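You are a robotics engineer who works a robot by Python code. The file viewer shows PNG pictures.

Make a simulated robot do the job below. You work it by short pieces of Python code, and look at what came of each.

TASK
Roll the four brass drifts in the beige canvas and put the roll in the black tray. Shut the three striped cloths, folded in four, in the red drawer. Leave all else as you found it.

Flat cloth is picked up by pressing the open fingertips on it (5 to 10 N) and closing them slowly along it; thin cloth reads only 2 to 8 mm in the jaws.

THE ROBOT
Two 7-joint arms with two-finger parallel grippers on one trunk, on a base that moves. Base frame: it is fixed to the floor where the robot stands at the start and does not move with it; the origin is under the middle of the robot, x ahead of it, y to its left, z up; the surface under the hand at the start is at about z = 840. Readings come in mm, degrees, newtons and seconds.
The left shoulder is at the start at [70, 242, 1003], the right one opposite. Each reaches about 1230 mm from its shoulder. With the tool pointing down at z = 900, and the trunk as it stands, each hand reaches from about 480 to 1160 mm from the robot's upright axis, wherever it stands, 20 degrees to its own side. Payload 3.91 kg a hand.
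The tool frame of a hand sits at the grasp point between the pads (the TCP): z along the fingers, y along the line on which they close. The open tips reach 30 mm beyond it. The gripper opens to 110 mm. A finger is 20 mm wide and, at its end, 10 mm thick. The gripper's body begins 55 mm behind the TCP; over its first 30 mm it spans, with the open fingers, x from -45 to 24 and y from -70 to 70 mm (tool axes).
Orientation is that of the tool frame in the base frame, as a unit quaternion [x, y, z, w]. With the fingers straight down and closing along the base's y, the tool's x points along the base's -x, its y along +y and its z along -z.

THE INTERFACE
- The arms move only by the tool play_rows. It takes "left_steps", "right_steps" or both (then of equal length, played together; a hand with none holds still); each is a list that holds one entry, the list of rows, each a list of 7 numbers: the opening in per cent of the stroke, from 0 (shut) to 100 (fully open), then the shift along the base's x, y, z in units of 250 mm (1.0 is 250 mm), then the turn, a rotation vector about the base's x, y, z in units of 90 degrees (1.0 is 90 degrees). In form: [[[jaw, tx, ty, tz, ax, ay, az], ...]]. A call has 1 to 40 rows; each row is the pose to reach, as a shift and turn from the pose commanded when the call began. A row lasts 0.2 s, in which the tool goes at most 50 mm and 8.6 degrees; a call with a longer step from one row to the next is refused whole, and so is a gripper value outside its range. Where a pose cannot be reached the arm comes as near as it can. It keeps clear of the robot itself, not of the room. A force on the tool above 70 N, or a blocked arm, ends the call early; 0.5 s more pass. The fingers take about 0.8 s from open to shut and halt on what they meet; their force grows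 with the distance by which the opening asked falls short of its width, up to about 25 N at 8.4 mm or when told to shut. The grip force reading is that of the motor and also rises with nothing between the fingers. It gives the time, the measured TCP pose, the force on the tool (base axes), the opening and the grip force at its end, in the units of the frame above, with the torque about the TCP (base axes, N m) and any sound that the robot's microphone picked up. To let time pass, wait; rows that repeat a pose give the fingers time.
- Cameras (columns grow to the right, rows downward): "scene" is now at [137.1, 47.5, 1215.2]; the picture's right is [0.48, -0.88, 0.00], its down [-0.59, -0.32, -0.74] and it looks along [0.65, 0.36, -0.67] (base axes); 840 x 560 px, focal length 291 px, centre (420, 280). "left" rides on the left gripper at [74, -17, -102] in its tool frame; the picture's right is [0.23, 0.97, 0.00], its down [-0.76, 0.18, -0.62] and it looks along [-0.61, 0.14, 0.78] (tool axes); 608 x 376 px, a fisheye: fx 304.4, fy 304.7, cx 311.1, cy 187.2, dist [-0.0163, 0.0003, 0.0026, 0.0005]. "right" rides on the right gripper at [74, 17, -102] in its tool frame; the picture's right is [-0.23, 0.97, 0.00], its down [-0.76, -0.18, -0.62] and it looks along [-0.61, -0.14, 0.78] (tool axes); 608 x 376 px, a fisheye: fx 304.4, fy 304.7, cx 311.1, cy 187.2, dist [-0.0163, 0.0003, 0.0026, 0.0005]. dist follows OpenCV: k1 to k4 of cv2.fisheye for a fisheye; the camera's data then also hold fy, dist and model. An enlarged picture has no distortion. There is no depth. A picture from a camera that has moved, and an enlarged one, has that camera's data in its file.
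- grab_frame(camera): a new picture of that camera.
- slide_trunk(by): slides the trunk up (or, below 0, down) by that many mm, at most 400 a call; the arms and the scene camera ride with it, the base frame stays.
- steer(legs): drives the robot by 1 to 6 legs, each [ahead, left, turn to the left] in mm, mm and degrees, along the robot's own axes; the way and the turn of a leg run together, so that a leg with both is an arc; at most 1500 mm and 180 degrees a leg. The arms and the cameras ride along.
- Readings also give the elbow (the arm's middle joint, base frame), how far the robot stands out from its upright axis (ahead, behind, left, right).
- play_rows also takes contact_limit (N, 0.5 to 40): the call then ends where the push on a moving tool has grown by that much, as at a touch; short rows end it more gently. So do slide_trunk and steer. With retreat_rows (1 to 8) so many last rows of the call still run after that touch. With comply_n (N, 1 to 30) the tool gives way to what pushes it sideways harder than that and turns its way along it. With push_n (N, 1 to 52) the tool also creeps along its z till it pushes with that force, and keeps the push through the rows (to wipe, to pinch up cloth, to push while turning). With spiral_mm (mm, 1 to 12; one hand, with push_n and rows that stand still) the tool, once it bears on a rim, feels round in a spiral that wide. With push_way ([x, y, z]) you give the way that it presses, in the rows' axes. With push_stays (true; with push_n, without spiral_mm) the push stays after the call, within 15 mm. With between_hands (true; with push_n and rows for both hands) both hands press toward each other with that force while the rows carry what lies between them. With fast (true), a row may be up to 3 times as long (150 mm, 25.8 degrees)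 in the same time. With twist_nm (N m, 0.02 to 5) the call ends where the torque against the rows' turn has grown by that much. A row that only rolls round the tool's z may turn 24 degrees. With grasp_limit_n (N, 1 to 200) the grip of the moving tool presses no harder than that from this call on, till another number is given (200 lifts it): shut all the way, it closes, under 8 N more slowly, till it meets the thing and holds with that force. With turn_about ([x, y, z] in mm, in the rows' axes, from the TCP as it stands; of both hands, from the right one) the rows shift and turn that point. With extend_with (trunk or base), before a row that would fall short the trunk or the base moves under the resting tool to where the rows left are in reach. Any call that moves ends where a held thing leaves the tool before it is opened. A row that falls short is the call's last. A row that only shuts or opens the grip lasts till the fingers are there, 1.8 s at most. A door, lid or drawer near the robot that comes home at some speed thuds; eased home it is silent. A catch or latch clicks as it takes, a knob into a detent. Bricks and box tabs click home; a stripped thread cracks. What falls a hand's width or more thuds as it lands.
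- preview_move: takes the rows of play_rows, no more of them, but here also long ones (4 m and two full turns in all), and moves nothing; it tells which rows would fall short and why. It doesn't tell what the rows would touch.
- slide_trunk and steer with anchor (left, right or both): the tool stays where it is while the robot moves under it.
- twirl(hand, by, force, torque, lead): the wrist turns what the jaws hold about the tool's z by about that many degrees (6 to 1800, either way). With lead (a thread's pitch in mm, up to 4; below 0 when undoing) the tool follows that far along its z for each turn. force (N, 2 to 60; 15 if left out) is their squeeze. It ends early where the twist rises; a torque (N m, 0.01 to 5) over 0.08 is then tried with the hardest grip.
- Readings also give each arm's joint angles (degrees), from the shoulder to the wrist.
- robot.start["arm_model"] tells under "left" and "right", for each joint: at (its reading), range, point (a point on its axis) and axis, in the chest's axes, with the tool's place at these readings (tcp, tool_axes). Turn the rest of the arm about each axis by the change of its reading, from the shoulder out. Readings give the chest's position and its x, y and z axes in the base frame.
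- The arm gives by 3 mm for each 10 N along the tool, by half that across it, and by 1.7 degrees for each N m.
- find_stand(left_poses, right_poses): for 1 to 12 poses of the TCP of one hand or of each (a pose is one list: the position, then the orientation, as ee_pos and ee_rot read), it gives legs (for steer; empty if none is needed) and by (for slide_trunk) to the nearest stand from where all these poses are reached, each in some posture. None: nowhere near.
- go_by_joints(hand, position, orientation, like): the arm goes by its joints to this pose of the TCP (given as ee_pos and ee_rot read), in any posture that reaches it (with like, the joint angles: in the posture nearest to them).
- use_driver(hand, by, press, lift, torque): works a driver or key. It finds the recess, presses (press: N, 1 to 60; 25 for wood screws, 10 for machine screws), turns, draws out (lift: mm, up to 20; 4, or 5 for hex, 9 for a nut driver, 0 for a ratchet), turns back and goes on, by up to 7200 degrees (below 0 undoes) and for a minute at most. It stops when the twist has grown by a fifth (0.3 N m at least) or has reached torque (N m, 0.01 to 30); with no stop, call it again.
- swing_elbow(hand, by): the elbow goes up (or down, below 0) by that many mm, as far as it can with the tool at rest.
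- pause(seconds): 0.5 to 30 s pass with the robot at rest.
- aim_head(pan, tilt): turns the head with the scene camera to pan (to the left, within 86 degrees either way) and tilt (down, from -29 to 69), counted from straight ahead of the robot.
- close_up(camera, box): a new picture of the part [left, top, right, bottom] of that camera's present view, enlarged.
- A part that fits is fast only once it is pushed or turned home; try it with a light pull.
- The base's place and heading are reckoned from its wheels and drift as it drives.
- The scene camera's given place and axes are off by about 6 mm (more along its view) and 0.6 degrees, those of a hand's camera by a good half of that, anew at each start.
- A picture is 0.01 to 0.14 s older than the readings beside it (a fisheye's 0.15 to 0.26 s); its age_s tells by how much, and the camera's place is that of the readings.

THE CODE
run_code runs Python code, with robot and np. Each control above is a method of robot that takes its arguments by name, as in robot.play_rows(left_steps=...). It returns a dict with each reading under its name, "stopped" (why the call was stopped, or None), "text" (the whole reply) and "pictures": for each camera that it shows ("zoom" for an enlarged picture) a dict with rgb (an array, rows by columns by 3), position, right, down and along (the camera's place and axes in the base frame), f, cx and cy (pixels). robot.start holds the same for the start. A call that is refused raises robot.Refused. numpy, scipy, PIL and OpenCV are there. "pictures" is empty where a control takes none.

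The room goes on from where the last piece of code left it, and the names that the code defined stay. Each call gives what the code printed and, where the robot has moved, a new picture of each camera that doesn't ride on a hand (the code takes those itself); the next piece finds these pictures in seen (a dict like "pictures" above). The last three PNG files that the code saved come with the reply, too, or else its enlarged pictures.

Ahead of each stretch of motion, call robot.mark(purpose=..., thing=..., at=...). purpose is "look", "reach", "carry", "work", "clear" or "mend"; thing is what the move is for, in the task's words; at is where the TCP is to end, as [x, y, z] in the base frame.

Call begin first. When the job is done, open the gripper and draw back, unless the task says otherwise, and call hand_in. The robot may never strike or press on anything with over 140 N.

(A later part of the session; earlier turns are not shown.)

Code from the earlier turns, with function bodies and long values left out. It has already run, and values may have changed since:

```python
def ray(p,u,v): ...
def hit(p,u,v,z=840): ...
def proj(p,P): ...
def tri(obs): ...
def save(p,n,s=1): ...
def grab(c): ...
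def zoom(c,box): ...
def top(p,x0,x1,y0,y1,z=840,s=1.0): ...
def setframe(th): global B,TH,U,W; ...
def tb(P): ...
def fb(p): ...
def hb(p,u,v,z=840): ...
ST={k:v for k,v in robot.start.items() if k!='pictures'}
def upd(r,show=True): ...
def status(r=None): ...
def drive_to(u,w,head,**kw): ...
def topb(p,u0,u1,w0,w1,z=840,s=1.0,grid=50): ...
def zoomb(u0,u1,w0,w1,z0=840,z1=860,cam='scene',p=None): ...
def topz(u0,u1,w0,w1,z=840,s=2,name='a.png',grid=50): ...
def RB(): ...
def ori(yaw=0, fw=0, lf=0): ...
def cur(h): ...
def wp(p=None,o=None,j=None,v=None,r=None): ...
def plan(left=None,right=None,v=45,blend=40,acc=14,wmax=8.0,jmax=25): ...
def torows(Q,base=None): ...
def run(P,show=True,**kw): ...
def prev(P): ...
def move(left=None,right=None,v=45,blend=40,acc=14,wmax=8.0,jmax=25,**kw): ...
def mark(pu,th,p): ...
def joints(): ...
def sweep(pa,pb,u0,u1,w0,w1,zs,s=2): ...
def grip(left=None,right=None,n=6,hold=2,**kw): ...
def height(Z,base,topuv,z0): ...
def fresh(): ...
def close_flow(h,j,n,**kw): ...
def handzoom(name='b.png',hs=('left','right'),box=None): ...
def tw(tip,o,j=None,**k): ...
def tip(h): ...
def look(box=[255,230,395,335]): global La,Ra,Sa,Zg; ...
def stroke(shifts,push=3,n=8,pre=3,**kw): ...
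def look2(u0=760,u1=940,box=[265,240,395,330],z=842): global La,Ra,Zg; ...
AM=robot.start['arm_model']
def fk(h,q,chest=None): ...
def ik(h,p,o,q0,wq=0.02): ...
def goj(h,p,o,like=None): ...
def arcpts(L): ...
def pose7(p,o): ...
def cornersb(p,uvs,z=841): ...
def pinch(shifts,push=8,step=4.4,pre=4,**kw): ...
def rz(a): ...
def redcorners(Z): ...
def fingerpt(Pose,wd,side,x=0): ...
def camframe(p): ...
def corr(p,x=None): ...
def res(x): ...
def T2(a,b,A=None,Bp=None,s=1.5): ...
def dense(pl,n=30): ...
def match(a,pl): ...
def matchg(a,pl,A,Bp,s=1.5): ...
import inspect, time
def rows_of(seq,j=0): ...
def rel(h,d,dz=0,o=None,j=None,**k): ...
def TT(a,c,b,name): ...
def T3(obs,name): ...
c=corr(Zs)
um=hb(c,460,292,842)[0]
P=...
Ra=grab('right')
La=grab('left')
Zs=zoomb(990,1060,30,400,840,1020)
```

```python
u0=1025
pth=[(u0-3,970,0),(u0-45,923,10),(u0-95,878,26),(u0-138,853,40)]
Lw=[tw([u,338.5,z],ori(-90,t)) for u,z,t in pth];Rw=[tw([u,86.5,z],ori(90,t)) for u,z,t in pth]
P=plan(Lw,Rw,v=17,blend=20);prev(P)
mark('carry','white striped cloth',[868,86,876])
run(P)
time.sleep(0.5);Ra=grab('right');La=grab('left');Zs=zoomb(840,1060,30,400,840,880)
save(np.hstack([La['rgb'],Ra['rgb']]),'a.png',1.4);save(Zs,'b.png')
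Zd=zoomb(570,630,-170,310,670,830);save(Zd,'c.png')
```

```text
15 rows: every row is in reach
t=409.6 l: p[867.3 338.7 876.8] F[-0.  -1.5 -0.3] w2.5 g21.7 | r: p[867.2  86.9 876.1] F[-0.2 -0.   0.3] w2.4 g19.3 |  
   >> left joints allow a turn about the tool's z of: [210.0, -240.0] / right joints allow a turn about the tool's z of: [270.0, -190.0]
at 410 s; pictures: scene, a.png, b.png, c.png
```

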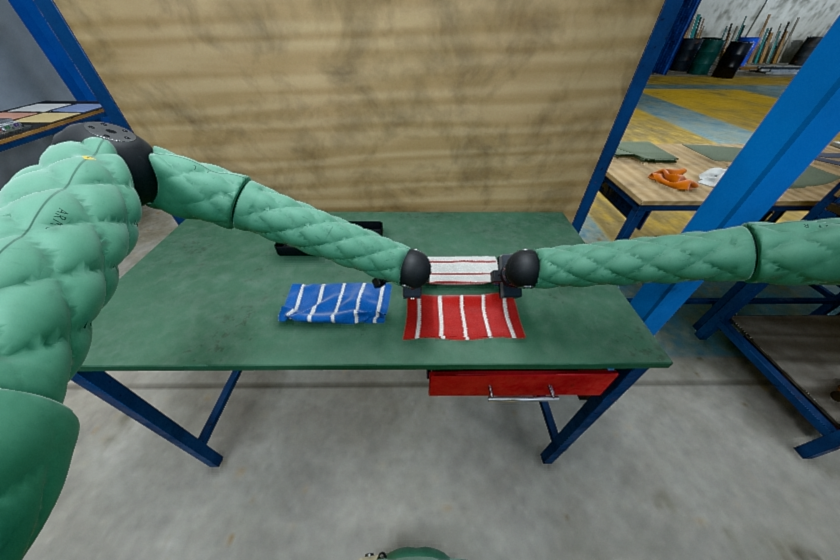

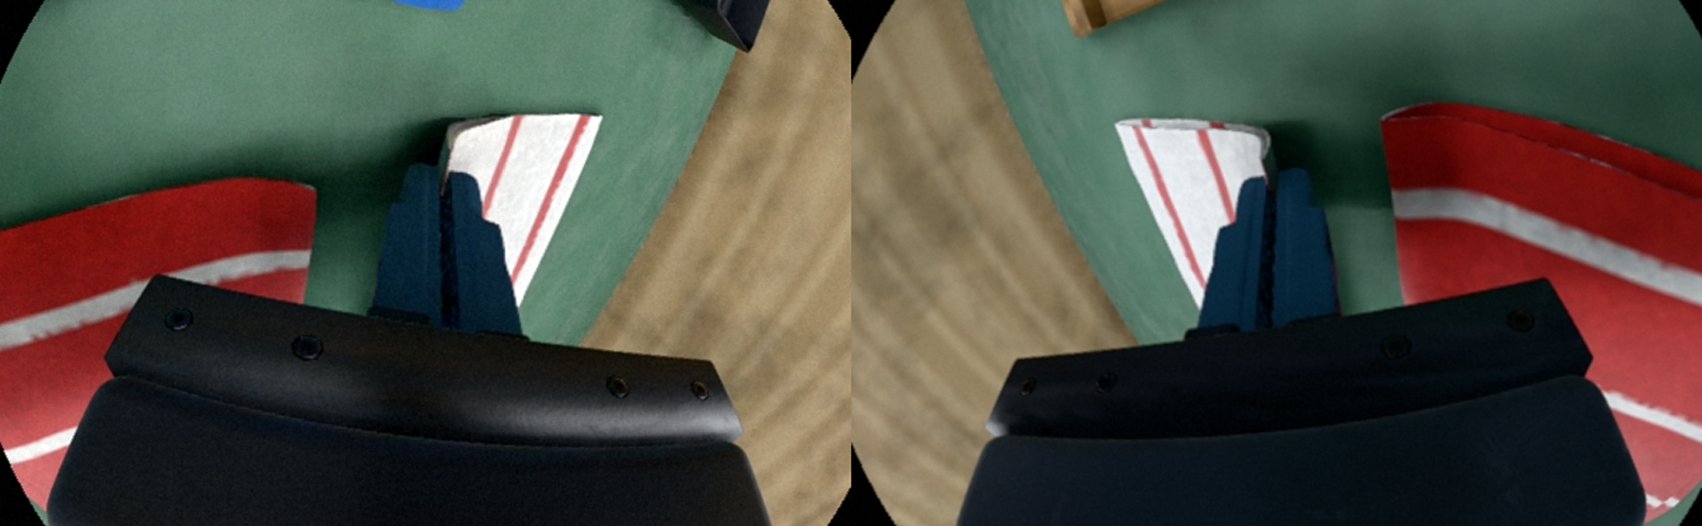

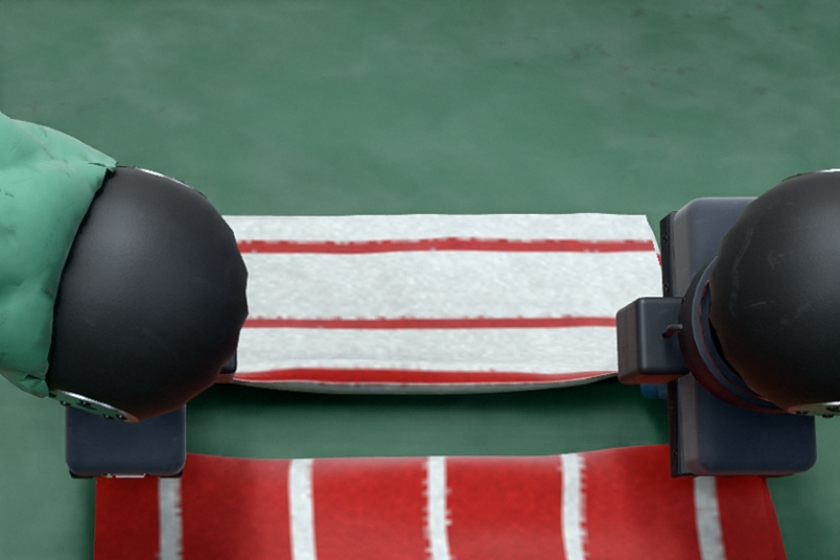

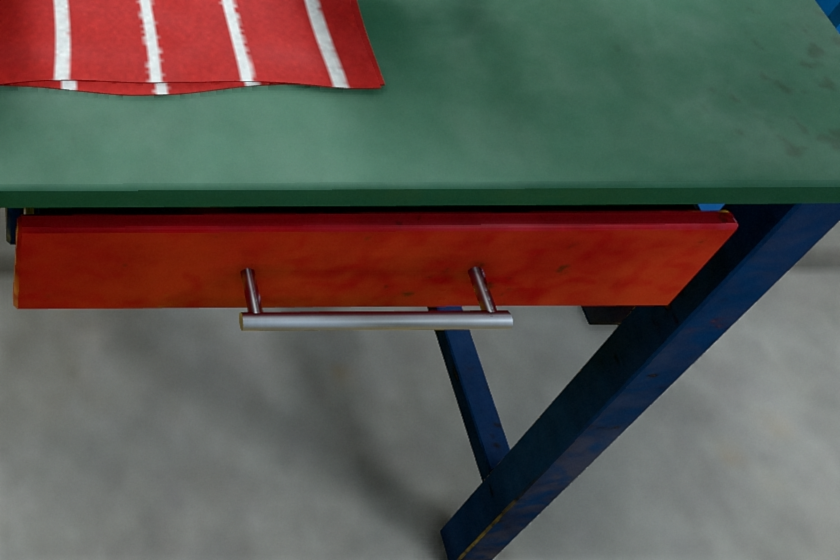

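```python
rx,ry,rh=ST['robot x, y, heading'];rb=tb([rx,ry,0]);print(rb)
qL0=np.array(ST['left_joint angles']);qR0=np.array(ST['right_joint angles'])
def chain(h,poses,q,sh,verbose=False):
    rg=np.array(AM[h]['range']);out=[]
    for p,o in poses:
        q,e=ik(h,np.array(p,float)-sh,o,q);m=np.minimum(q-rg[:,0],rg[:,1]-q)
        out.append(f"{e:.0f}/{int(m.argmin())+1}:{m.min():.0f}")
    return ' '.join(out),q
def tp(t,o): return (np.array(t,float)-o.apply([0,0,30]),o)
for ur,wr,dz in [(-50,270,0),(-50,270,100),(0,270,100),(0,220,100),(20,240,160),(-20,200,60)]:
    sh=np.array([ur-rb[0],wr-rb[1],dz]);print('stand',ur,wr,dz)
    print(' pull',chain('right',[((583,57,722),ori(90,45)),((480,57,722),ori(90,42)),((380,57,722),ori(90,36)),((283,57,725),ori(90,30))],qR0,sh)[0])
    L=[((900,300,950),ori(-130)),((820,200,872),ori(-180)),((1003,213,872),ori(-180)),((1003,213,1030),ori(-180)),((870,550,872),ori(-180)),((520,250,1030),ori(-180)),((520,250,850),ori(-180)),tp((520,120,695),ori(-180,0,35)),((520,-110,850),ori(-180)),tp((520,20,695),ori(-180,0,-35))]
    Rr=[((700,200,950),ori(45)),((712,200,872),ori(0)),((895,213,872),ori(0)),((895,213,1030),ori(0)),((762,550,872),ori(0)),((412,250,1030),ori(0)),((412,250,850),ori(0)),tp((412,120,695),ori(0,0,35)),((412,-110,850),ori(0)),tp((412,20,695),ori(0,0,-35))]
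    print(' L',chain('left',L,qL0,sh)[0]);print(' R',chain('right',Rr,qR0,sh)[0])
```

```text
[107.6 333.8   0. ]
stand -50 270 0
 pull 0/4:21 0/4:12 0/4:4 18/4:0
 L 0/6:32 0/6:37 0/2:18 0/2:22 0/7:30 0/4:20 0/4:24 0/6:14 0/2:15 0/4:41
 R 0/6:36 0/6:39 0/6:37 0/6:29 0/2:17 0/4:7 0/4:12 0/4:16 0/4:7 0/6:12
stand -50 270 100
 pull 0/3:26 0/4:22 0/4:15 0/4:9
 L 0/6:38 0/2:37 8/4:6 10/4:0 0/7:28 0/4:22 0/4:29 0/6:15 0/2:15 0/2:40
 R 0/6:40 0/6:43 0/2:39 0/6:33 0/2:15 0/4:9 0/4:17 0/4:25 0/4:13 0/6:18
stand 0 270 100
 pull 0/3:24 0/4:18 0/4:12 0/4:7
 L 0/6:39 0/2:39 0/2:25 0/2:29 0/7:34 0/4:16 0/4:24 0/6:16 0/2:14 0/2:40
 R 0/4:37 0/3:42 0/6:42 0/6:33 0/2:18 0/4:4 0/4:13 0/4:21 0/4:8 0/6:17
stand 0 220 100
 pull 0/3:25 0/4:19 0/4:13 0/4:8
 L 0/6:40 0/3:41 0/2:30 0/6:34 0/7:30 0/4:13 0/4:22 0/6:16 0/2:19 0/4:41
 R 0/4:39 0/6:42 0/2:39 0/6:32 0/2:12 0/4:7 0/4:16 0/4:21 0/4:7 0/6:16
stand 20 240 160
 pull 0/3:24 0/3:21 0/3:18 0/4:14
 L 0/3:43 0/3:38 0/2:28 0/2:33 0/7:33 0/4:14 0/4:25 0/6:17 0/2:17 0/2:42
 R 0/4:39 0/3:42 0/2:41 0/6:35 0/2:14 0/4:6 0/4:18 0/3:26 0/4:11 0/6:18
stand -20 200 60
 pull 0/4:25 0/4:17 0/4:10 0/4:4
 L 0/6:37 0/6:42 0/7:27 0/7:31 0/7:27 0/4:14 0/4:20 0/6:15 0/2:22 0/4:38
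 R 0/6:38 0/6:40 0/2:37 0/6:31 0/2:10 0/4:10 0/4:17 0/4:19 0/4:6 0/6:15
at 410 s; pictures: none, as the robot has not moved
```

```python
Zh0=zoomb(585,625,-50,170,700,730)
mark('clear','white striped cloth',[830,86,925])
move(left=[rel('left',1,3,j=15,r=0)],right=[rel('right',1,3,j=15,r=0)],v=6,jmax=7)
move(left=[rel('left',50,j=16,v=22),wp([830,470,960],ori(-105,15),36)],right=[rel('right',50,j=16,v=22),wp([740,60,930],ori(90,45),36)],v=40,blend=25)
mark('reach','red drawer',[613,-34,1030])
upd(robot.slide_trunk(by=100))
drive_to(-20,240,20.2)
time.sleep(0.5)
Zh1=zoomb(585,625,-50,170,700,730);save(np.vstack([Zh0['rgb'],Zh1['rgb']]),'a.png')
Zs=zoomb(660,1060,20,720,840,880);save(Zs,'b.png')
Ra=grab('right');save(Ra,'c.png',1.5)
```

```text
t=410.9 l: p[866.9 338.9 880.2] F[-0.  -0.9 -0.4] w14.1 g0.2 | r: p[866.3  86.4 879.9] F[-0.3 -0.1  0.3] w14.8 g0.0 |  
   >> left joints allow a turn about the tool's z of: [210.0, -240.0] / right joints allow a turn about the tool's z of: [270.0, -190.0]
t=413.2 l: p[829.9 469.7 960. ] F[-0.2 -0.9  0. ] w36.1 g0.1 | r: p[740.   59.7 930.1] F[ 0.  -0.2  0.4] w35.8 g0.1 |  
   >> left joints allow a turn about the tool's z of: [140.0, -200.0] / right joints allow a turn about the tool's z of: [190.0, -190.0]
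t=414.9 l: p[ 830.1  469.4 1059.7] F[-0.1 -0.8 -0.5] w36.1 g0.0 | r: p[ 740.8   59.9 1029.1] F[-0.1 -0.2  0.3] w35.8 g0.1 |  
leg [-127.1  -94.5] 0.6999999999999993
t=416.9 l: p[ 696.8  379.5 1060.4] F[-0.3 -0.5 -0.6] w36.1 g0.1 | r: p[ 611.1  -30.8 1029.8] F[0.2 0.2 0.4] w35.8 g0.1 |
at 417 s; pictures: scene, a.png, b.png, c.png
```

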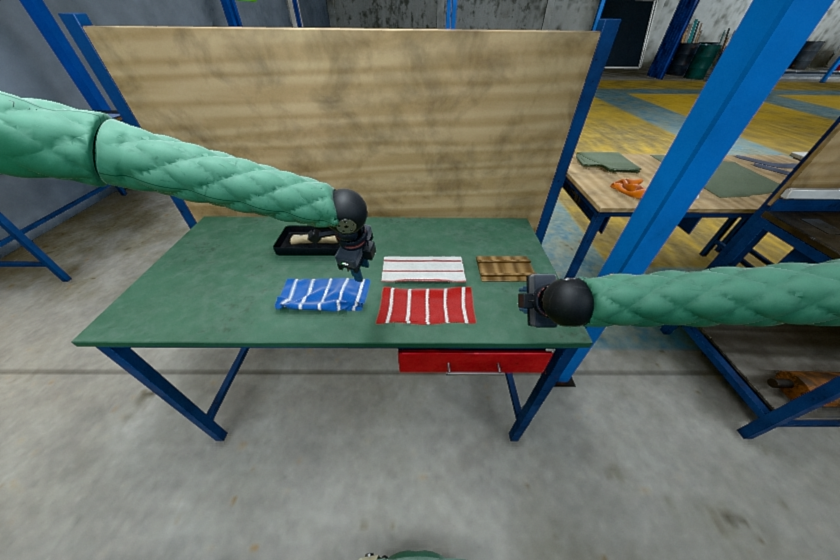

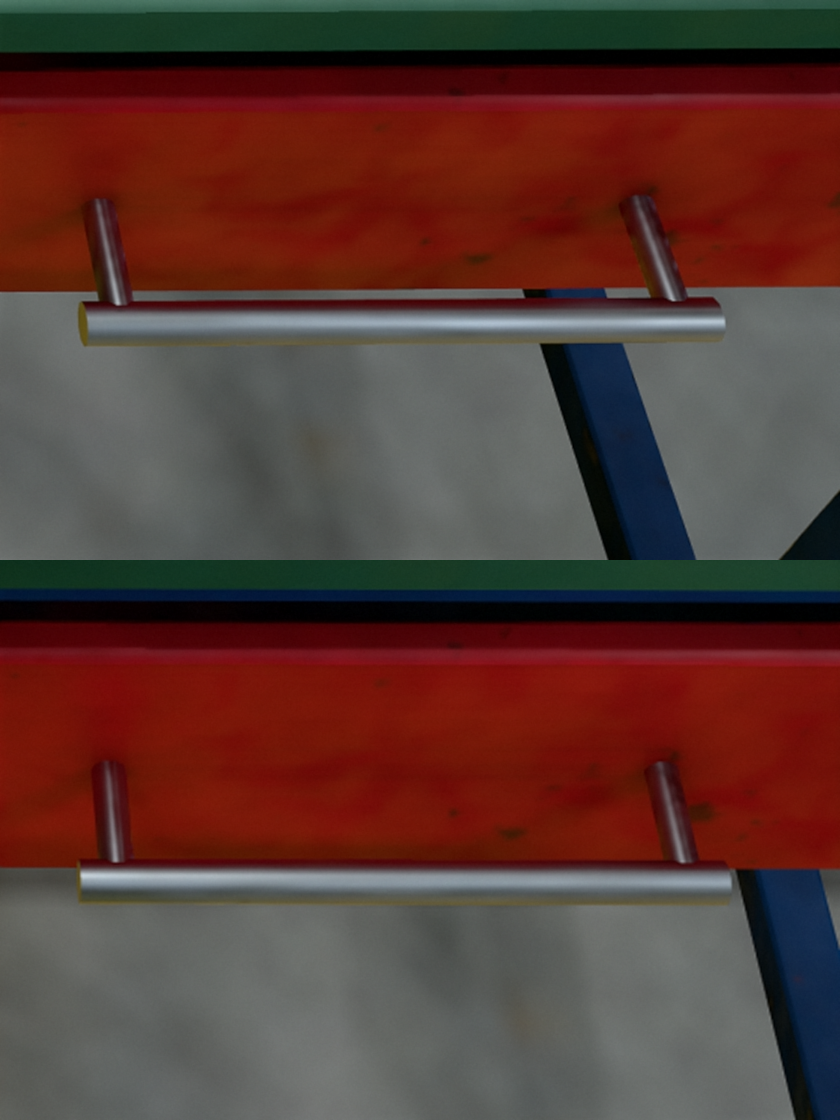

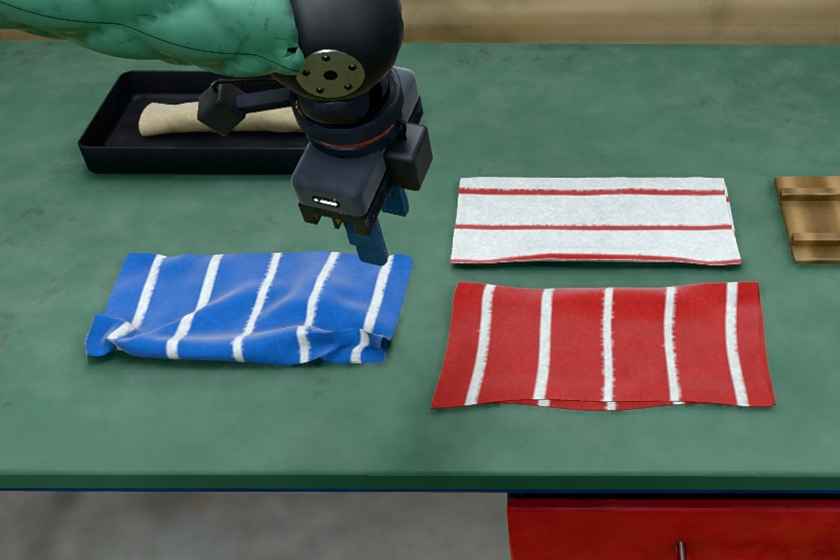

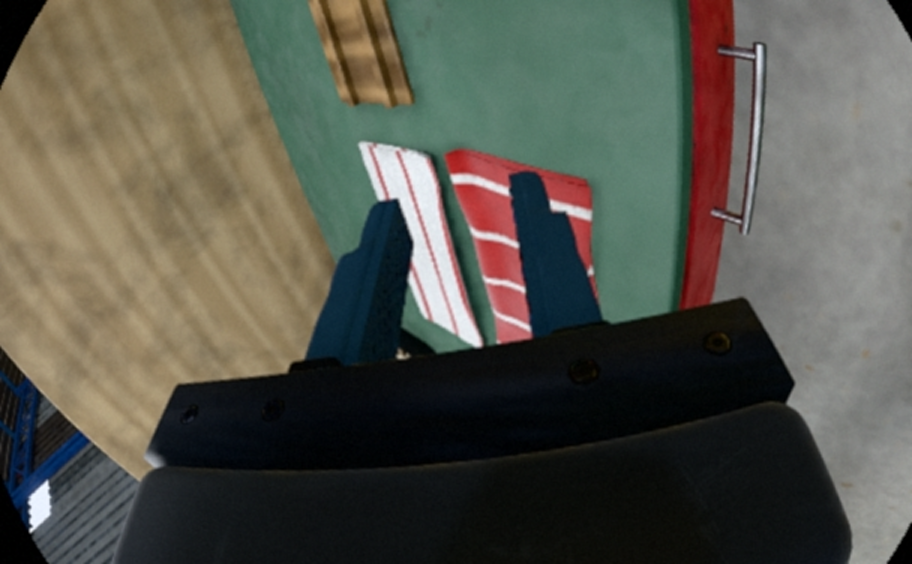

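```python
Zr=zoom('right',[420,15,570,170]);save(Zr,'a.png',1.5)
Zd1=zoomb(570,630,-170,310,670,830);save(Zd1,'b.png')
```

```text
at 417 s; pictures: a.png, b.png
```

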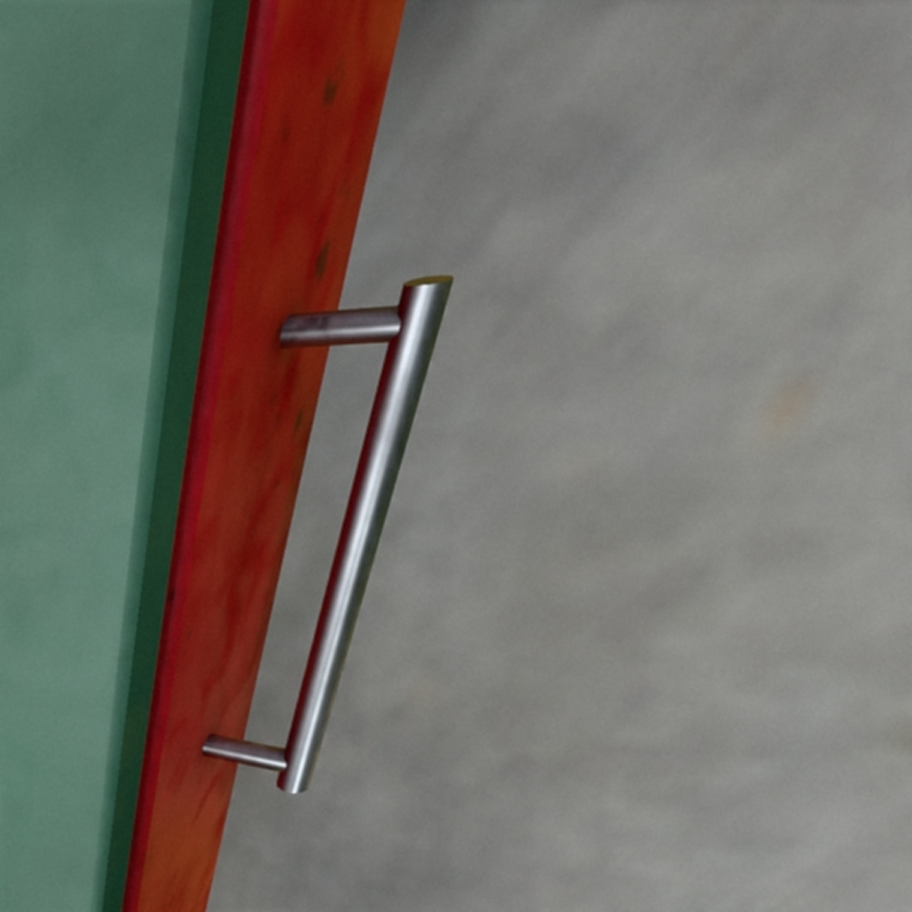

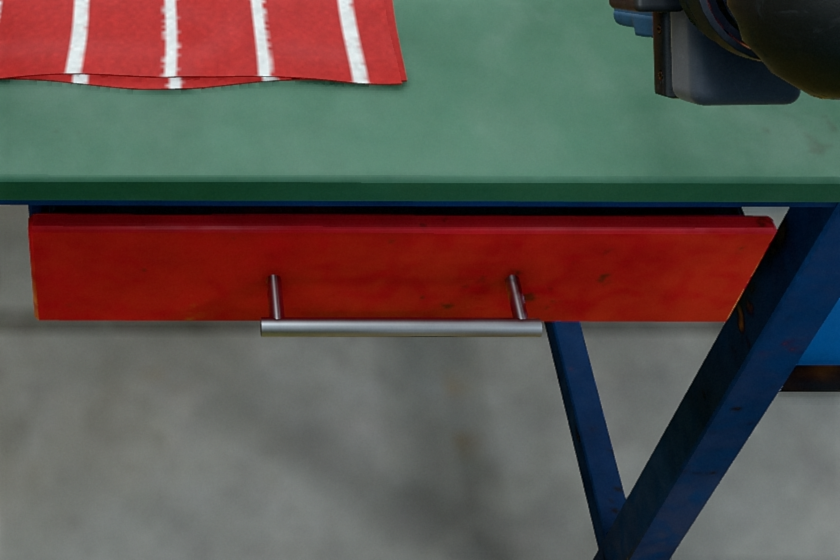

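```python
h1=corr(Zh1);h0=corr(Zh0);d1=corr(Zd1)
T3([(Zr,428/1.5,281/1.5),(h1,730,883-560)],'bar right end')
T3([(Zr,293/1.5,786/1.5),(h1,80,881-560)],'bar left end')
T3([(Zr,285/1.5,331/1.5),(h1,660,770-560)],'post right base')
T3([(Zr,205/1.5,745/1.5),(h1,108,769-560)],'post left base')
T3([(h0,722,320),(h1,730,883-560)],'bar r (scene pair)')
T3([(h0,84,324),(h1,80,881-560)],'bar l (scene pair)')
def onplane_u(p,a,b,u):
    o=tb(p['position']);d=tb(ray(p,a,b));return o+d*(u-o[0])/d[0]
for q in [(30,229),(775,231),(37,320),(728,321),(400,183),(400,201)]: print(q,onplane_u(d1,*q,622))
print(hb(d1,400,183,840))
```

```text
bar right end [598.8 -34.3 709.8] [2.4 2.4]
bar left end [600.  146.4 710.7] [1.7 1.7]
post right base [635.1 -23.2 708. ] [1.9 1.9]
post left base [635.8 135.5 710.1] [2. 2.]
bar r (scene pair) [598.6 -36.5 706.4] [0. 0.]
bar l (scene pair) [601.9 145.1 703.9] [0.2 0.2]
(30, 229) [622.  292.5 787.1]
(775, 231) [ 622.  -174.   779.6]
(37, 320) [622.  292.6 679.6]
(728, 321) [ 622.  -175.9  671.8]
(400, 183) [622.   68.9 833.1]
(400, 201) [622.   66.4 814.5]
[617.1  70.5 840. ]
at 417 s; pictures: none, as the robot has not moved
```

```python
oD=ori(90,44);dD=oD.apply([0,0,1]);bar=np.array([598,56,710.])
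mark('reach','red drawer',bar-16*dD)
P=plan(right=[tw([545,45,830],oD,32),tw(bar-30*dD,oD,32,v=22)],v=45,blend=40);prev(P);run(P)
time.sleep(0.5);Ra=grab('right');Zr2=zoom('right',[200,0,460,230]);save(Ra,'a.png',1.5);save(Zr2,'b.png',1.3)
```

```text
12 rows: every row is in reach
t=420.4 l: p[ 697.1  380.8 1060.2] F[-0.  -0.4  0.2] w36.1 g0.1 | r: p[556.8  55.7 752.8] F[-0.4 -0.1  0.5] w32.9 g0.0 |  
   >> right joints allow a turn about the tool's z of: [260.0, -210.0]
at 420 s; pictures: scene, a.png, b.png
```

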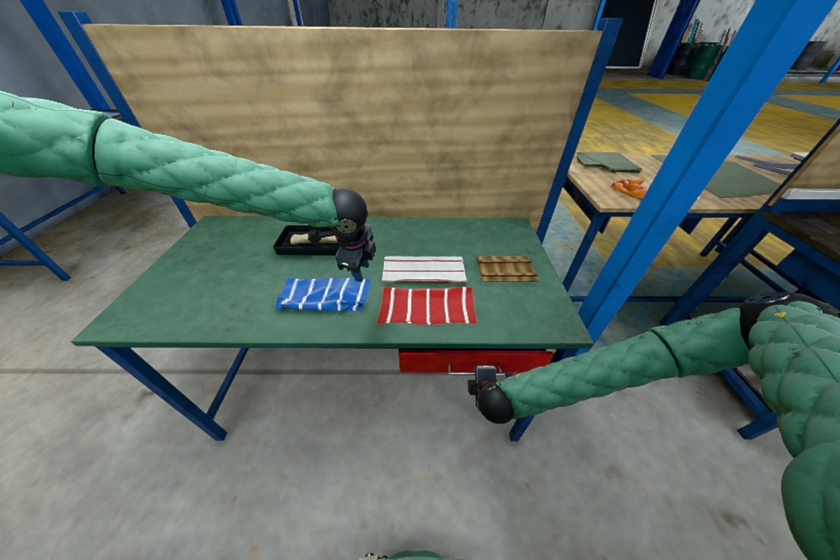

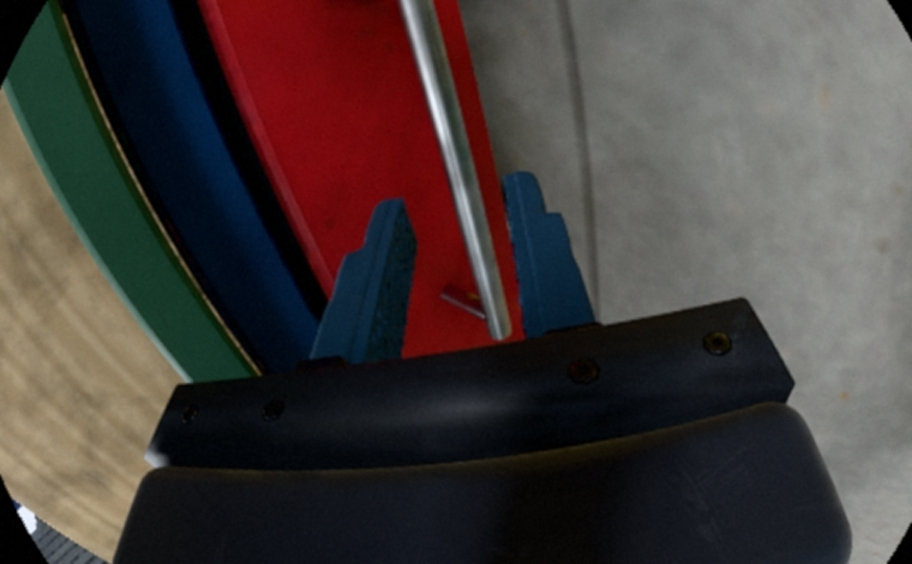

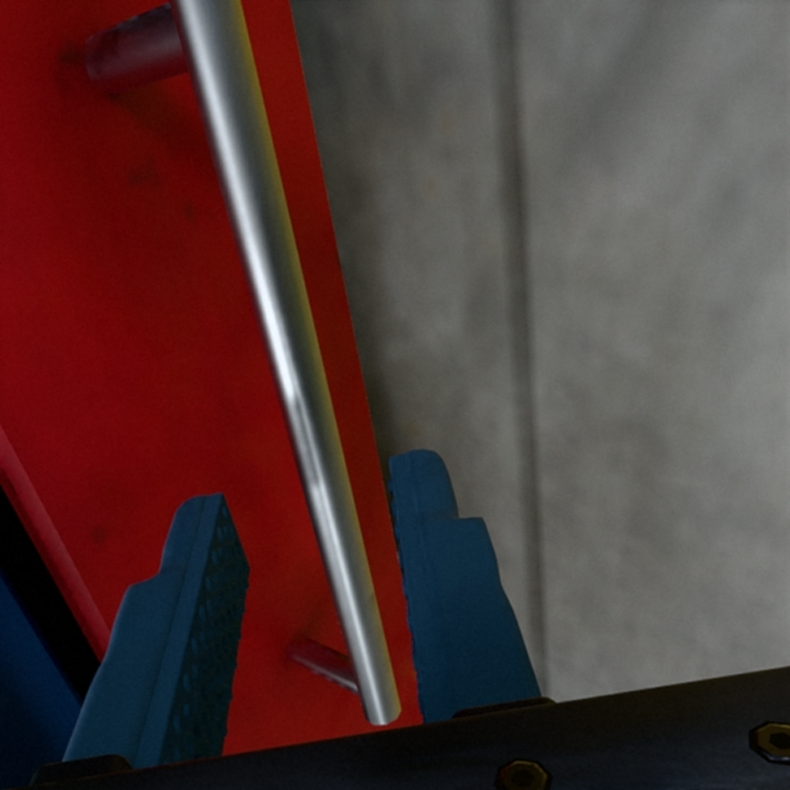

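```python
T3([(Zr2,383/1.3,716/1.3),(Zr,293/1.5,786/1.5)],'left end')
T3([(Zr2,383/1.3,716/1.3),(h1,80,881-560)],'left end/scene')
T3([(Zr2,100/1.3,60/1.3),(Zr,285/1.5,331/1.5)],'post right base')
T3([(Zr2,297/1.3,648/1.3),(Zr,205/1.5,745/1.5)],'post left base')
p,o=cur('right')
for q in[(211,5),(250,180),(298,380),(345,570),(383,716)]:
    oo=tb(Zr2['position']);d=tb(ray(Zr2,q[0]/1.3,q[1]/1.3));s=(60-o.inv().apply(oo-p)[2])/o.inv().apply(d)[2];print(o.inv().apply(oo+s*d-p))
# finger check: inner tip edges
for q in[(390,460),(222,494)]:
    oo=tb(Zr2['position']);d=tb(ray(Zr2,q[0]/1.3,q[1]/1.3));s=(30-o.inv().apply(oo-p)[2])/o.inv().apply(d)[2];print('finger',o.inv().apply(oo+s*d-p))
print(o.apply([0,1,0]))
```

```text
left end [601.6 147.3 710.9] [0.1 0.1]
left end/scene [598.9 145.4 711.7] [1.2 1.2]
post right base [634.9 -24.9 712.9] [1.8 1.8]
post left base [638.1 135.9 710.2] [0.9 0.9]
[83.9 -1.  60. ]
[58. -2. 60.]
[18.7 -2.7 60. ]
[-33.6  -3.2  60. ]
[-90.3  -3.3  60. ]
finger [ 9.6 14.6 30. ]
finger [ 10.  -19.8  30. ]
[-0.7 -0.  -0.7]
at 420 s; pictures: none, as the robot has not moved
```

```python
p,o=cur('right');pg=p+45*dD
mark('reach','red drawer',pg)
move(right=[wp(pg,oD,28)],v=14)
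grip(right=0,n=1,hold=0)
print(ST['right_width'])
if 7<ST['right_width']<15:
    p,o=cur('right');mark('work','red drawer',p+[-290,0,0])
    r=run(plan(right=[wp(p+[-200,0,0])],v=20,acc=4),comply_n=10)
Sa=grab('scene');Zd2=zoomb(380,640,-200,320,650,800);save(Zd2,'a.png')
```

```text
t=421.9 l: p[ 697.   380.9 1060.3] F[-0.2 -0.6  0.2] w36.1 g0.0 | r: p[588.7  56.1 720.8] F[ 0.1 -0.3  0.4] w30.0 g0.0 |  
   >> right joints allow a turn about the tool's z of: [260.0, -210.0]
t=422.6 l: p[ 697.1  380.8 1060.2] F[-0.1 -0.7  0.3] w36.1 g0.0 | r: p[588.3  56.  720.1] F[-1.1 -0.   0.5] w11.6 g24.7 |  
   >> right joints allow a turn about the tool's z of: [260.0, -210.0]
11.6
t=426.2 l: p[ 697.2  381.  1060.1] F[-0.4 -0.9  0.2] w36.1 g0.2 | r: p[390.7  57.1 720.1] F[6.3 4.  0.5] w11.8 g24.9 |  
   >> right joints allow a turn about the tool's z of: [250.0, -210.0]
at 426 s; pictures: scene, a.png
```

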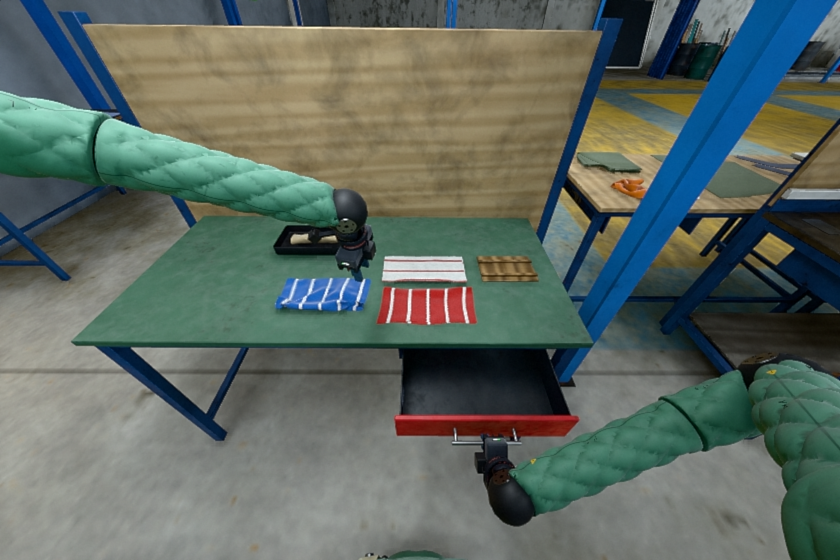

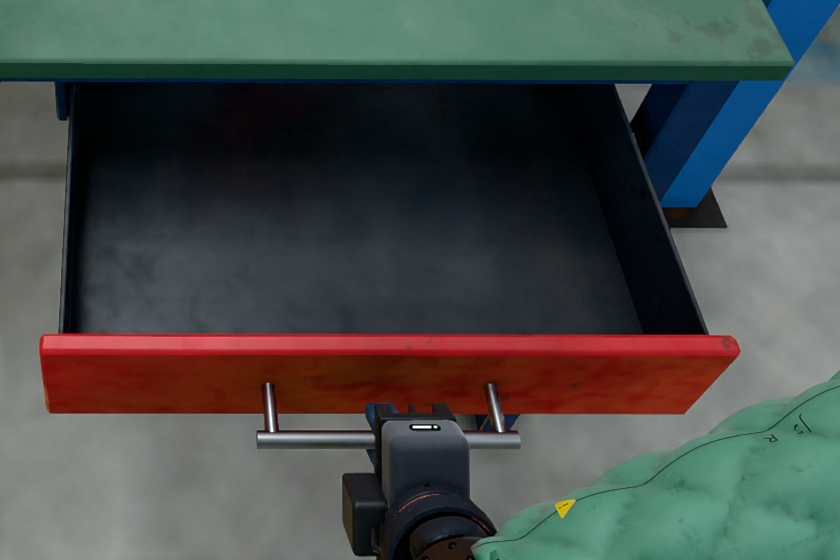

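```python
p,o=cur('right')
P=plan(right=[wp(p+[-105,1.5,0],ori(90,40))],v=16,acc=4);prev(P)
mark('work','red drawer',p+[-105,1.5,0])
r=run(P,contact_limit=12)
joints()
Sa=grab('scene');Zd2=zoomb(280,640,-200,320,650,800);save(Zd2,'a.png')
Ra=grab('right');save(Ra,'b.png',1.5)
```

```text
11 rows: every row is in reach
t=431.1 l: p[ 697.3  380.7 1060.2] F[-0.1 -1.2 -0.4] w36.1 g0.1 | r: p[285.3  57.8 720.9] F[ 6.2 -0.3  0.6] w11.5 g25.1 |  
   >> right joints allow a turn about the tool's z of: [250.0, -210.0]
left [110.7, 39.6, -124.1, 117.3, 78.9, -61.0, -24.9] elbow [ 462.8  800.4 1459. ]
right [42.8, 49.5, -122.8, 134.4, -22.1, -89.1, 22.7] elbow [ 282.7 -395.9 1035. ]
at 431 s; pictures: scene, a.png, b.png
```

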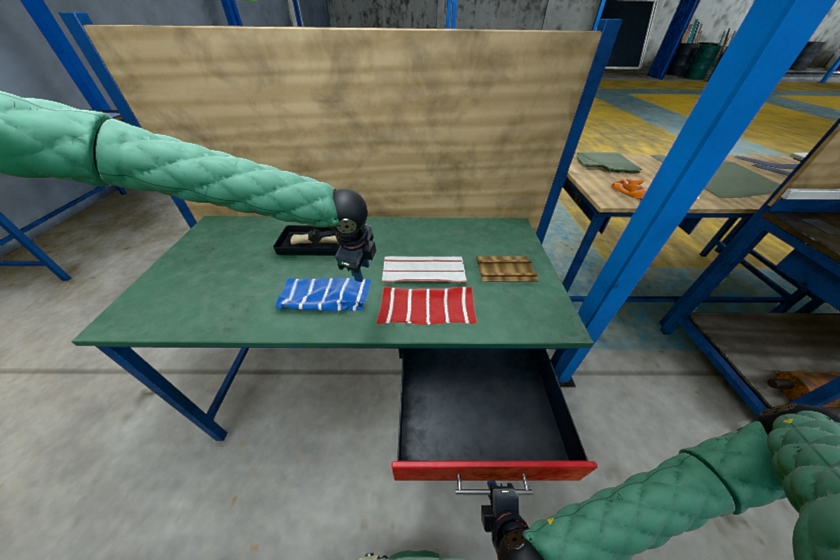

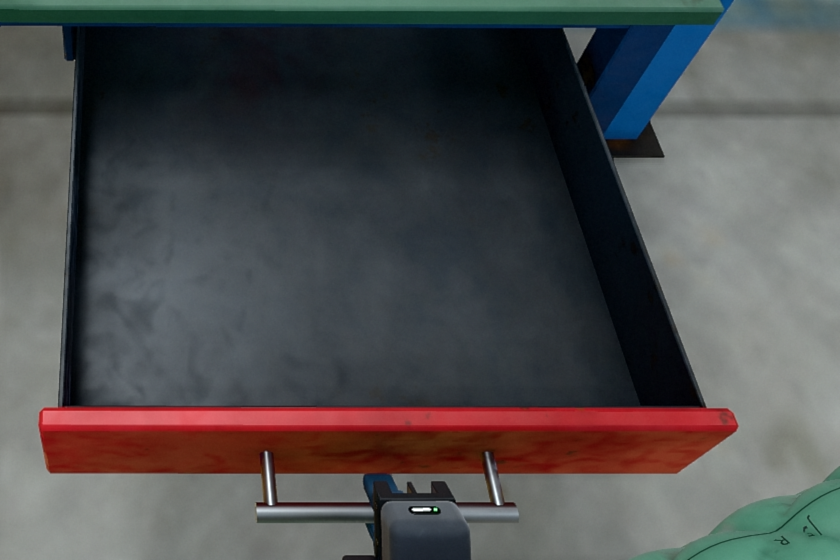

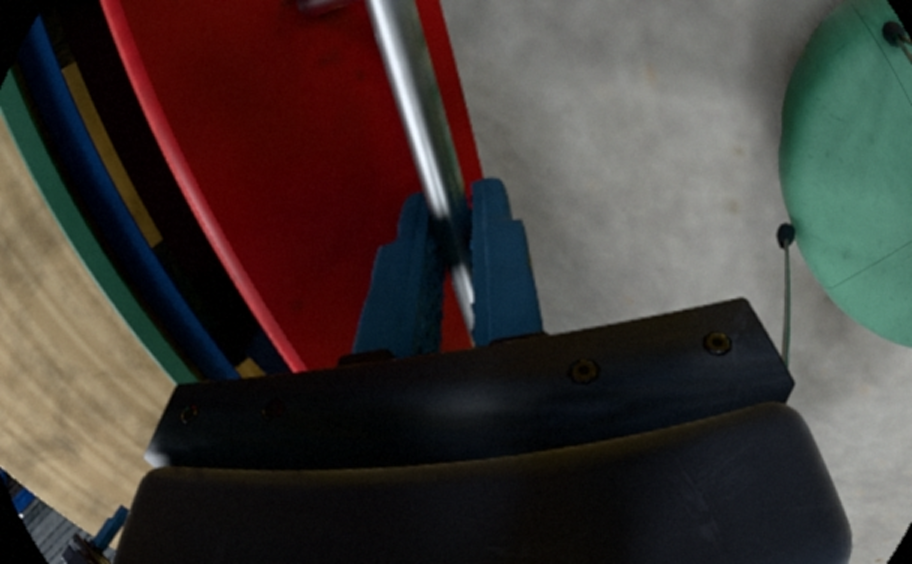

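```python
d2=corr(Zd2)
for n,q in [('front top L',(42,421)),('front top R',(737,421)),('front bot L',(50,472)),('front bot R',(679,472))]: print(n,onplane_u(d2,*q,332))
zt=onplane_u(d2,42,421,332)[2]
for n,q in [('panel inner L',(42,408)),('panel inner R',(730,408))]: print(n,hb(d2,*q,zt))
for z in (750,760):
    print(z,[np.round(hb(d2,*q,z)) for q in[(61,405),(77,30),(704,405),(566,30)]])
for z in (660,670,680):
    print(z,[np.round(hb(d2,*q,z)) for q in[(74,400),(640,403),(545,120)]])
Zs=zoomb(660,1060,20,720,840,880);save(Zs,'b.png')
save(topb(corr(Zs),660,1060,20,720,843,2,50),'c.png')
```

```text
front top L [332.  294.5 781.1]
front top R [ 332.  -181.1  764.9]
front bot L [332.  295.6 656.5]
front bot R [ 332.  -190.   636.7]
panel inner L [339.7 295.  781.1]
panel inner R [ 335.4 -171.1  781.1]
750 [array([350., 284., 750.]), array([660., 283., 750.]), array([ 346., -170.,  750.]), array([ 657., -177.,  750.])]
760 [array([347., 283., 760.]), array([653., 282., 760.]), array([ 343., -165.,  760.]), array([ 651., -172.,  760.])]
660 [array([379., 279., 660.]), array([ 373., -167.,  660.]), array([ 616., -170.,  660.])]
670 [array([376., 279., 670.]), array([ 370., -163.,  670.]), array([ 610., -165.,  670.])]
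680 [array([373., 278., 680.]), array([ 367., -158.,  680.]), array([ 605., -160.,  680.])]
at 431 s; pictures: b.png, c.png
```

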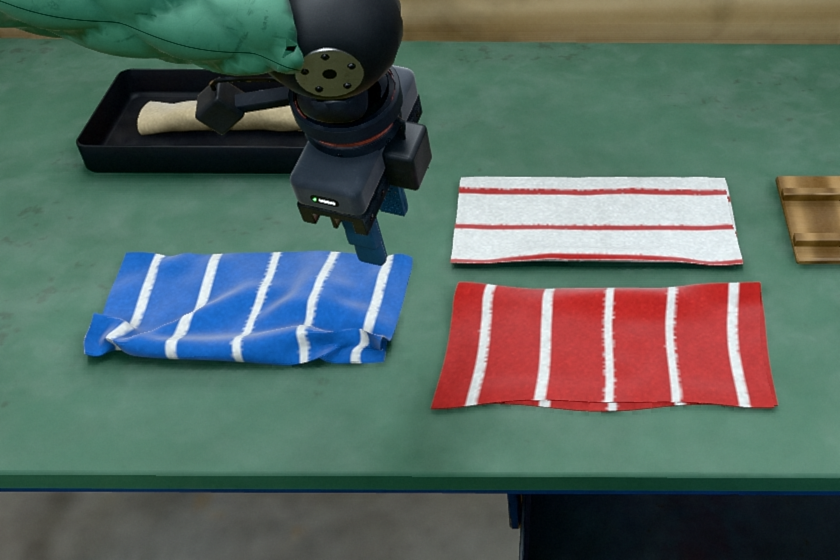

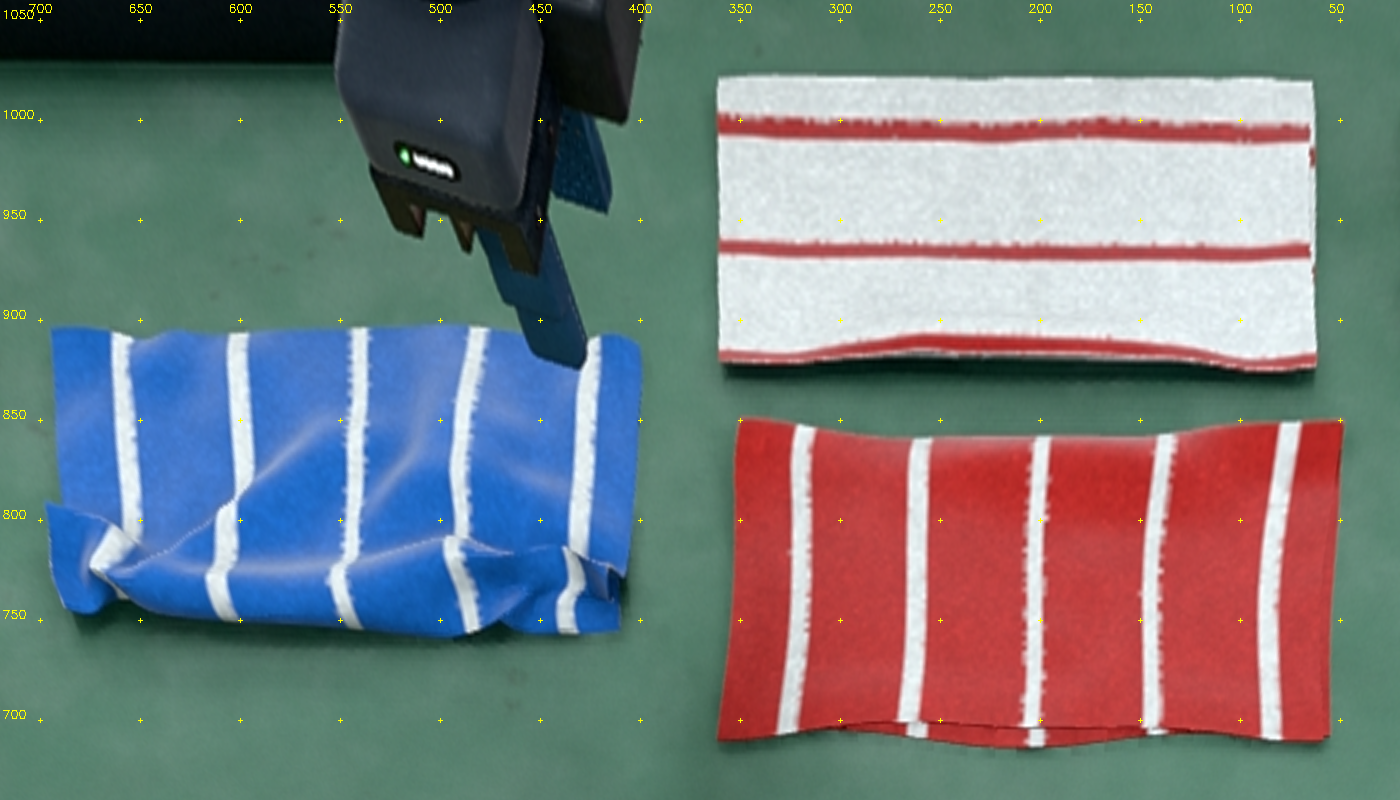

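```python
p,o=cur('right')
P=plan(right=[wp(p+[-50,0.5,0.6],ori(90,36))],v=14,acc=4);r=prev(P)
if 'every row' in r['text']:
    mark('work','red drawer',p+[-50,0.5,0.6])
    r=run(P,contact_limit=12)
joints()
Sa=grab('scene');Zd2=zoomb(230,640,-200,320,650,800);save(Zd2,'a.png')
```

```text
8 rows: every row is in reach
t=433.6 l: p[ 697.3  380.7 1060.2] F[-0.2 -1.  -0.4] w36.1 g0.0 | r: p[237.2  58.  721.6] F[9.7 0.2 1. ] w11.3 g24.7 |  
   >> right joints allow a turn about the tool's z of: [260.0, -210.0]
left [110.7, 39.6, -124.1, 117.2, 78.9, -61.0, -24.9] elbow [ 462.8  800.4 1459. ]
right [39.9, 49.6, -124.3, 136.3, -22.5, -90.5, 22.9] elbow [ 266.2 -397.3 1024. ]
at 434 s; pictures: scene, a.png
```

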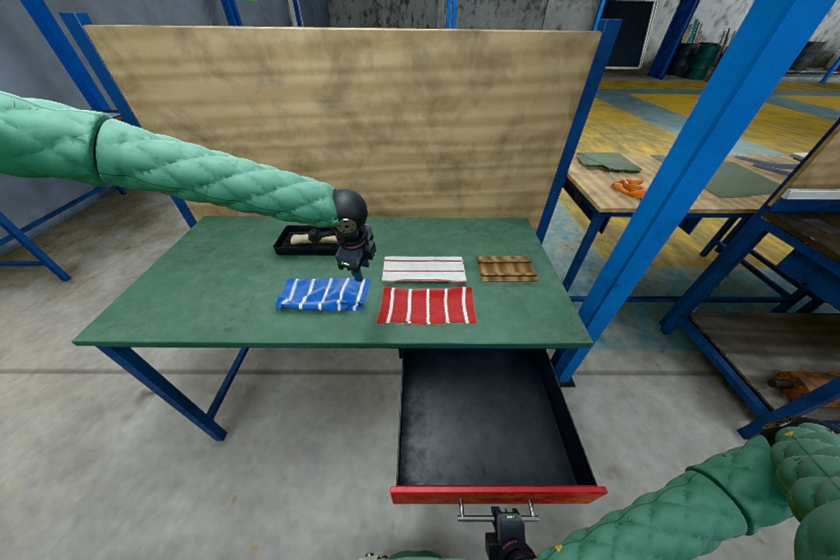

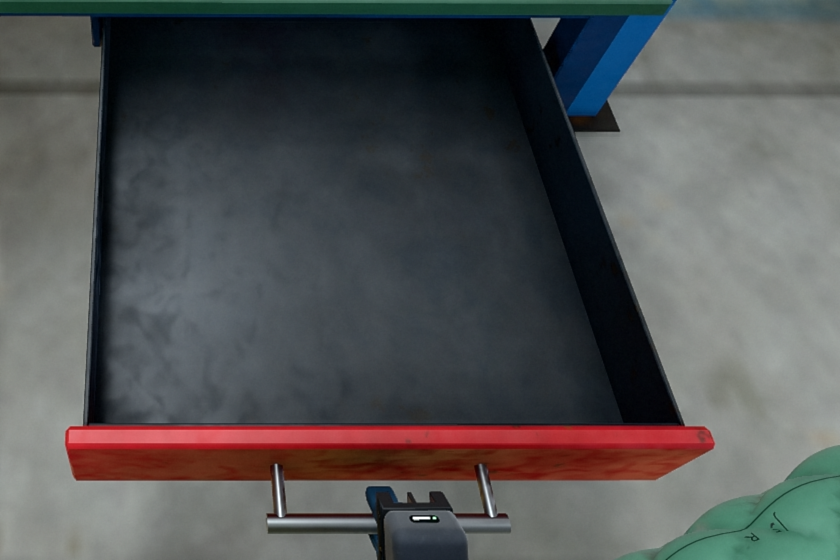

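```python
oN=ori(0,5);oFar=ori(-180,-5)
mark('clear','red drawer',[222,58,745])
p,o=cur('right')
move(right=[wp(p+[1,0,0],None,30,r=0)],jmax=12)
Rw=[rel('right',22,j=30,v=12,r=8),tw([238,62,775],ori(88,18),32,v=25),tw([420,120,900],ori(50,8),40),tw([660,195,915],ori(8,5),44),tw([711,205,885],oN,44,v=25)]
Lw=[wp(),wp(),tw([780,300,990],ori(-145,0),40),tw([815,215,920],ori(-175,-5),44),tw([806,202,885],oFar,44)]
P=plan(Lw,Rw,v=42,blend=40);r=prev(P)
```

```text
t=435.5 l: p[ 697.2  380.7 1060.2] F[ 0.  -0.9 -0.3] w36.1 g0.1 | r: p[234.4  58.3 721.5] F[-0.3 -0.1  0.3] w27.9 g0.0 |  
   >> right joints allow a turn about the tool's z of: [260.0, -210.0]
20 rows: right hand would fall short: row 5, 6, 7, 8, 9, 10, 11, 12 (row 5: joint 4 at its end (1 is at the shoulder); short by 31.0 mm and 7.0 degrees; another posture of the arm reaches the last pose; with extend_with the robot looks for a place from which the rows are in reach)
at 435 s; pictures: scene
```

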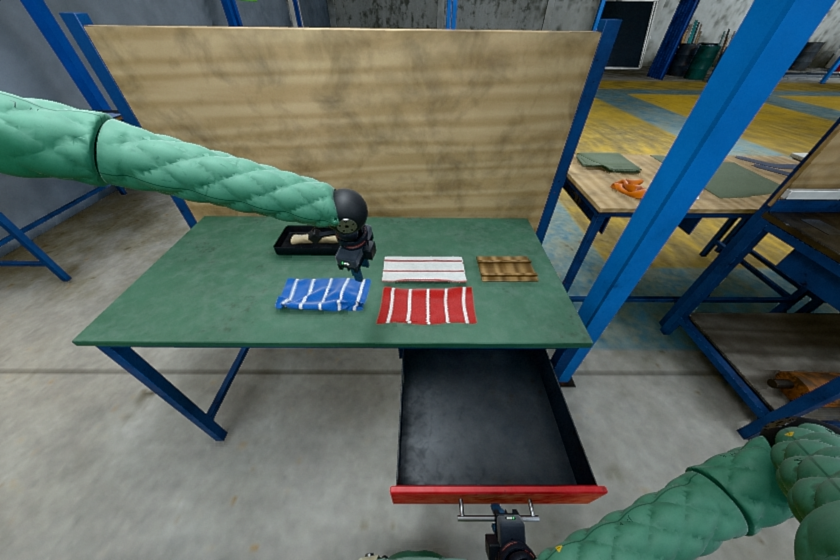

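```python
Rw=[tw([241,58,720],ori(90,22),28,v=10,r=6),tw([243,68,748],ori(88,-4),30,v=16,r=12),tw([256,92,796],ori(80,-16),34,v=25,r=20),tw([440,150,885],ori(45,-6),40),tw([660,197,912],ori(6,4),44),tw([711,205,885],oN,44,v=25)]
Lw=[wp(),wp(),tw([730,370,1020],ori(-115,10),38),tw([785,295,985],ori(-148,0),40),tw([815,215,920],ori(-175,-5),44),tw([806,202,885],oFar,44)]
P=plan(Lw,Rw,v=42,blend=40);r=prev(P)
if 'every row' in r['text']:
    mark('reach','red striped cloth',[708,205,915])
    run(P)
    time.sleep(0.5);Ra=grab('right');La=grab('left')
    save(np.hstack([La['rgb'],Ra['rgb']]),'a.png',1.4)
    save(np.vstack([topb(La,760,870,30,380,843,3,25),topb(Ra,660,770,30,380,843,3,25)]),'b.png')
    joints()
```

```text
23 rows: every row is in reach
t=440.4 l: p[807.7 200.7 915. ] F[-0.7 -0.1  0. ] w45.1 g0.2 | r: p[707.7 204.8 914.9] F[-0.2 -0.2  0.5] w42.8 g0.0 |  
   >> left joints allow a turn about the tool's z of: [50.0, -150.0] / right joints allow a turn about the tool's z of: [130.0, -250.0]
left [91.9, 15.3, -116.6, 80.6, 100.6, -66.7, -118.3] elbow [ 577.2  590.  1325. ]
right [67.6, 31.5, -85.0, 103.7, 64.6, -86.1, 71.8] elbow [ 488.5 -256.4 1144. ]
at 440 s; pictures: scene, a.png, b.png
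```

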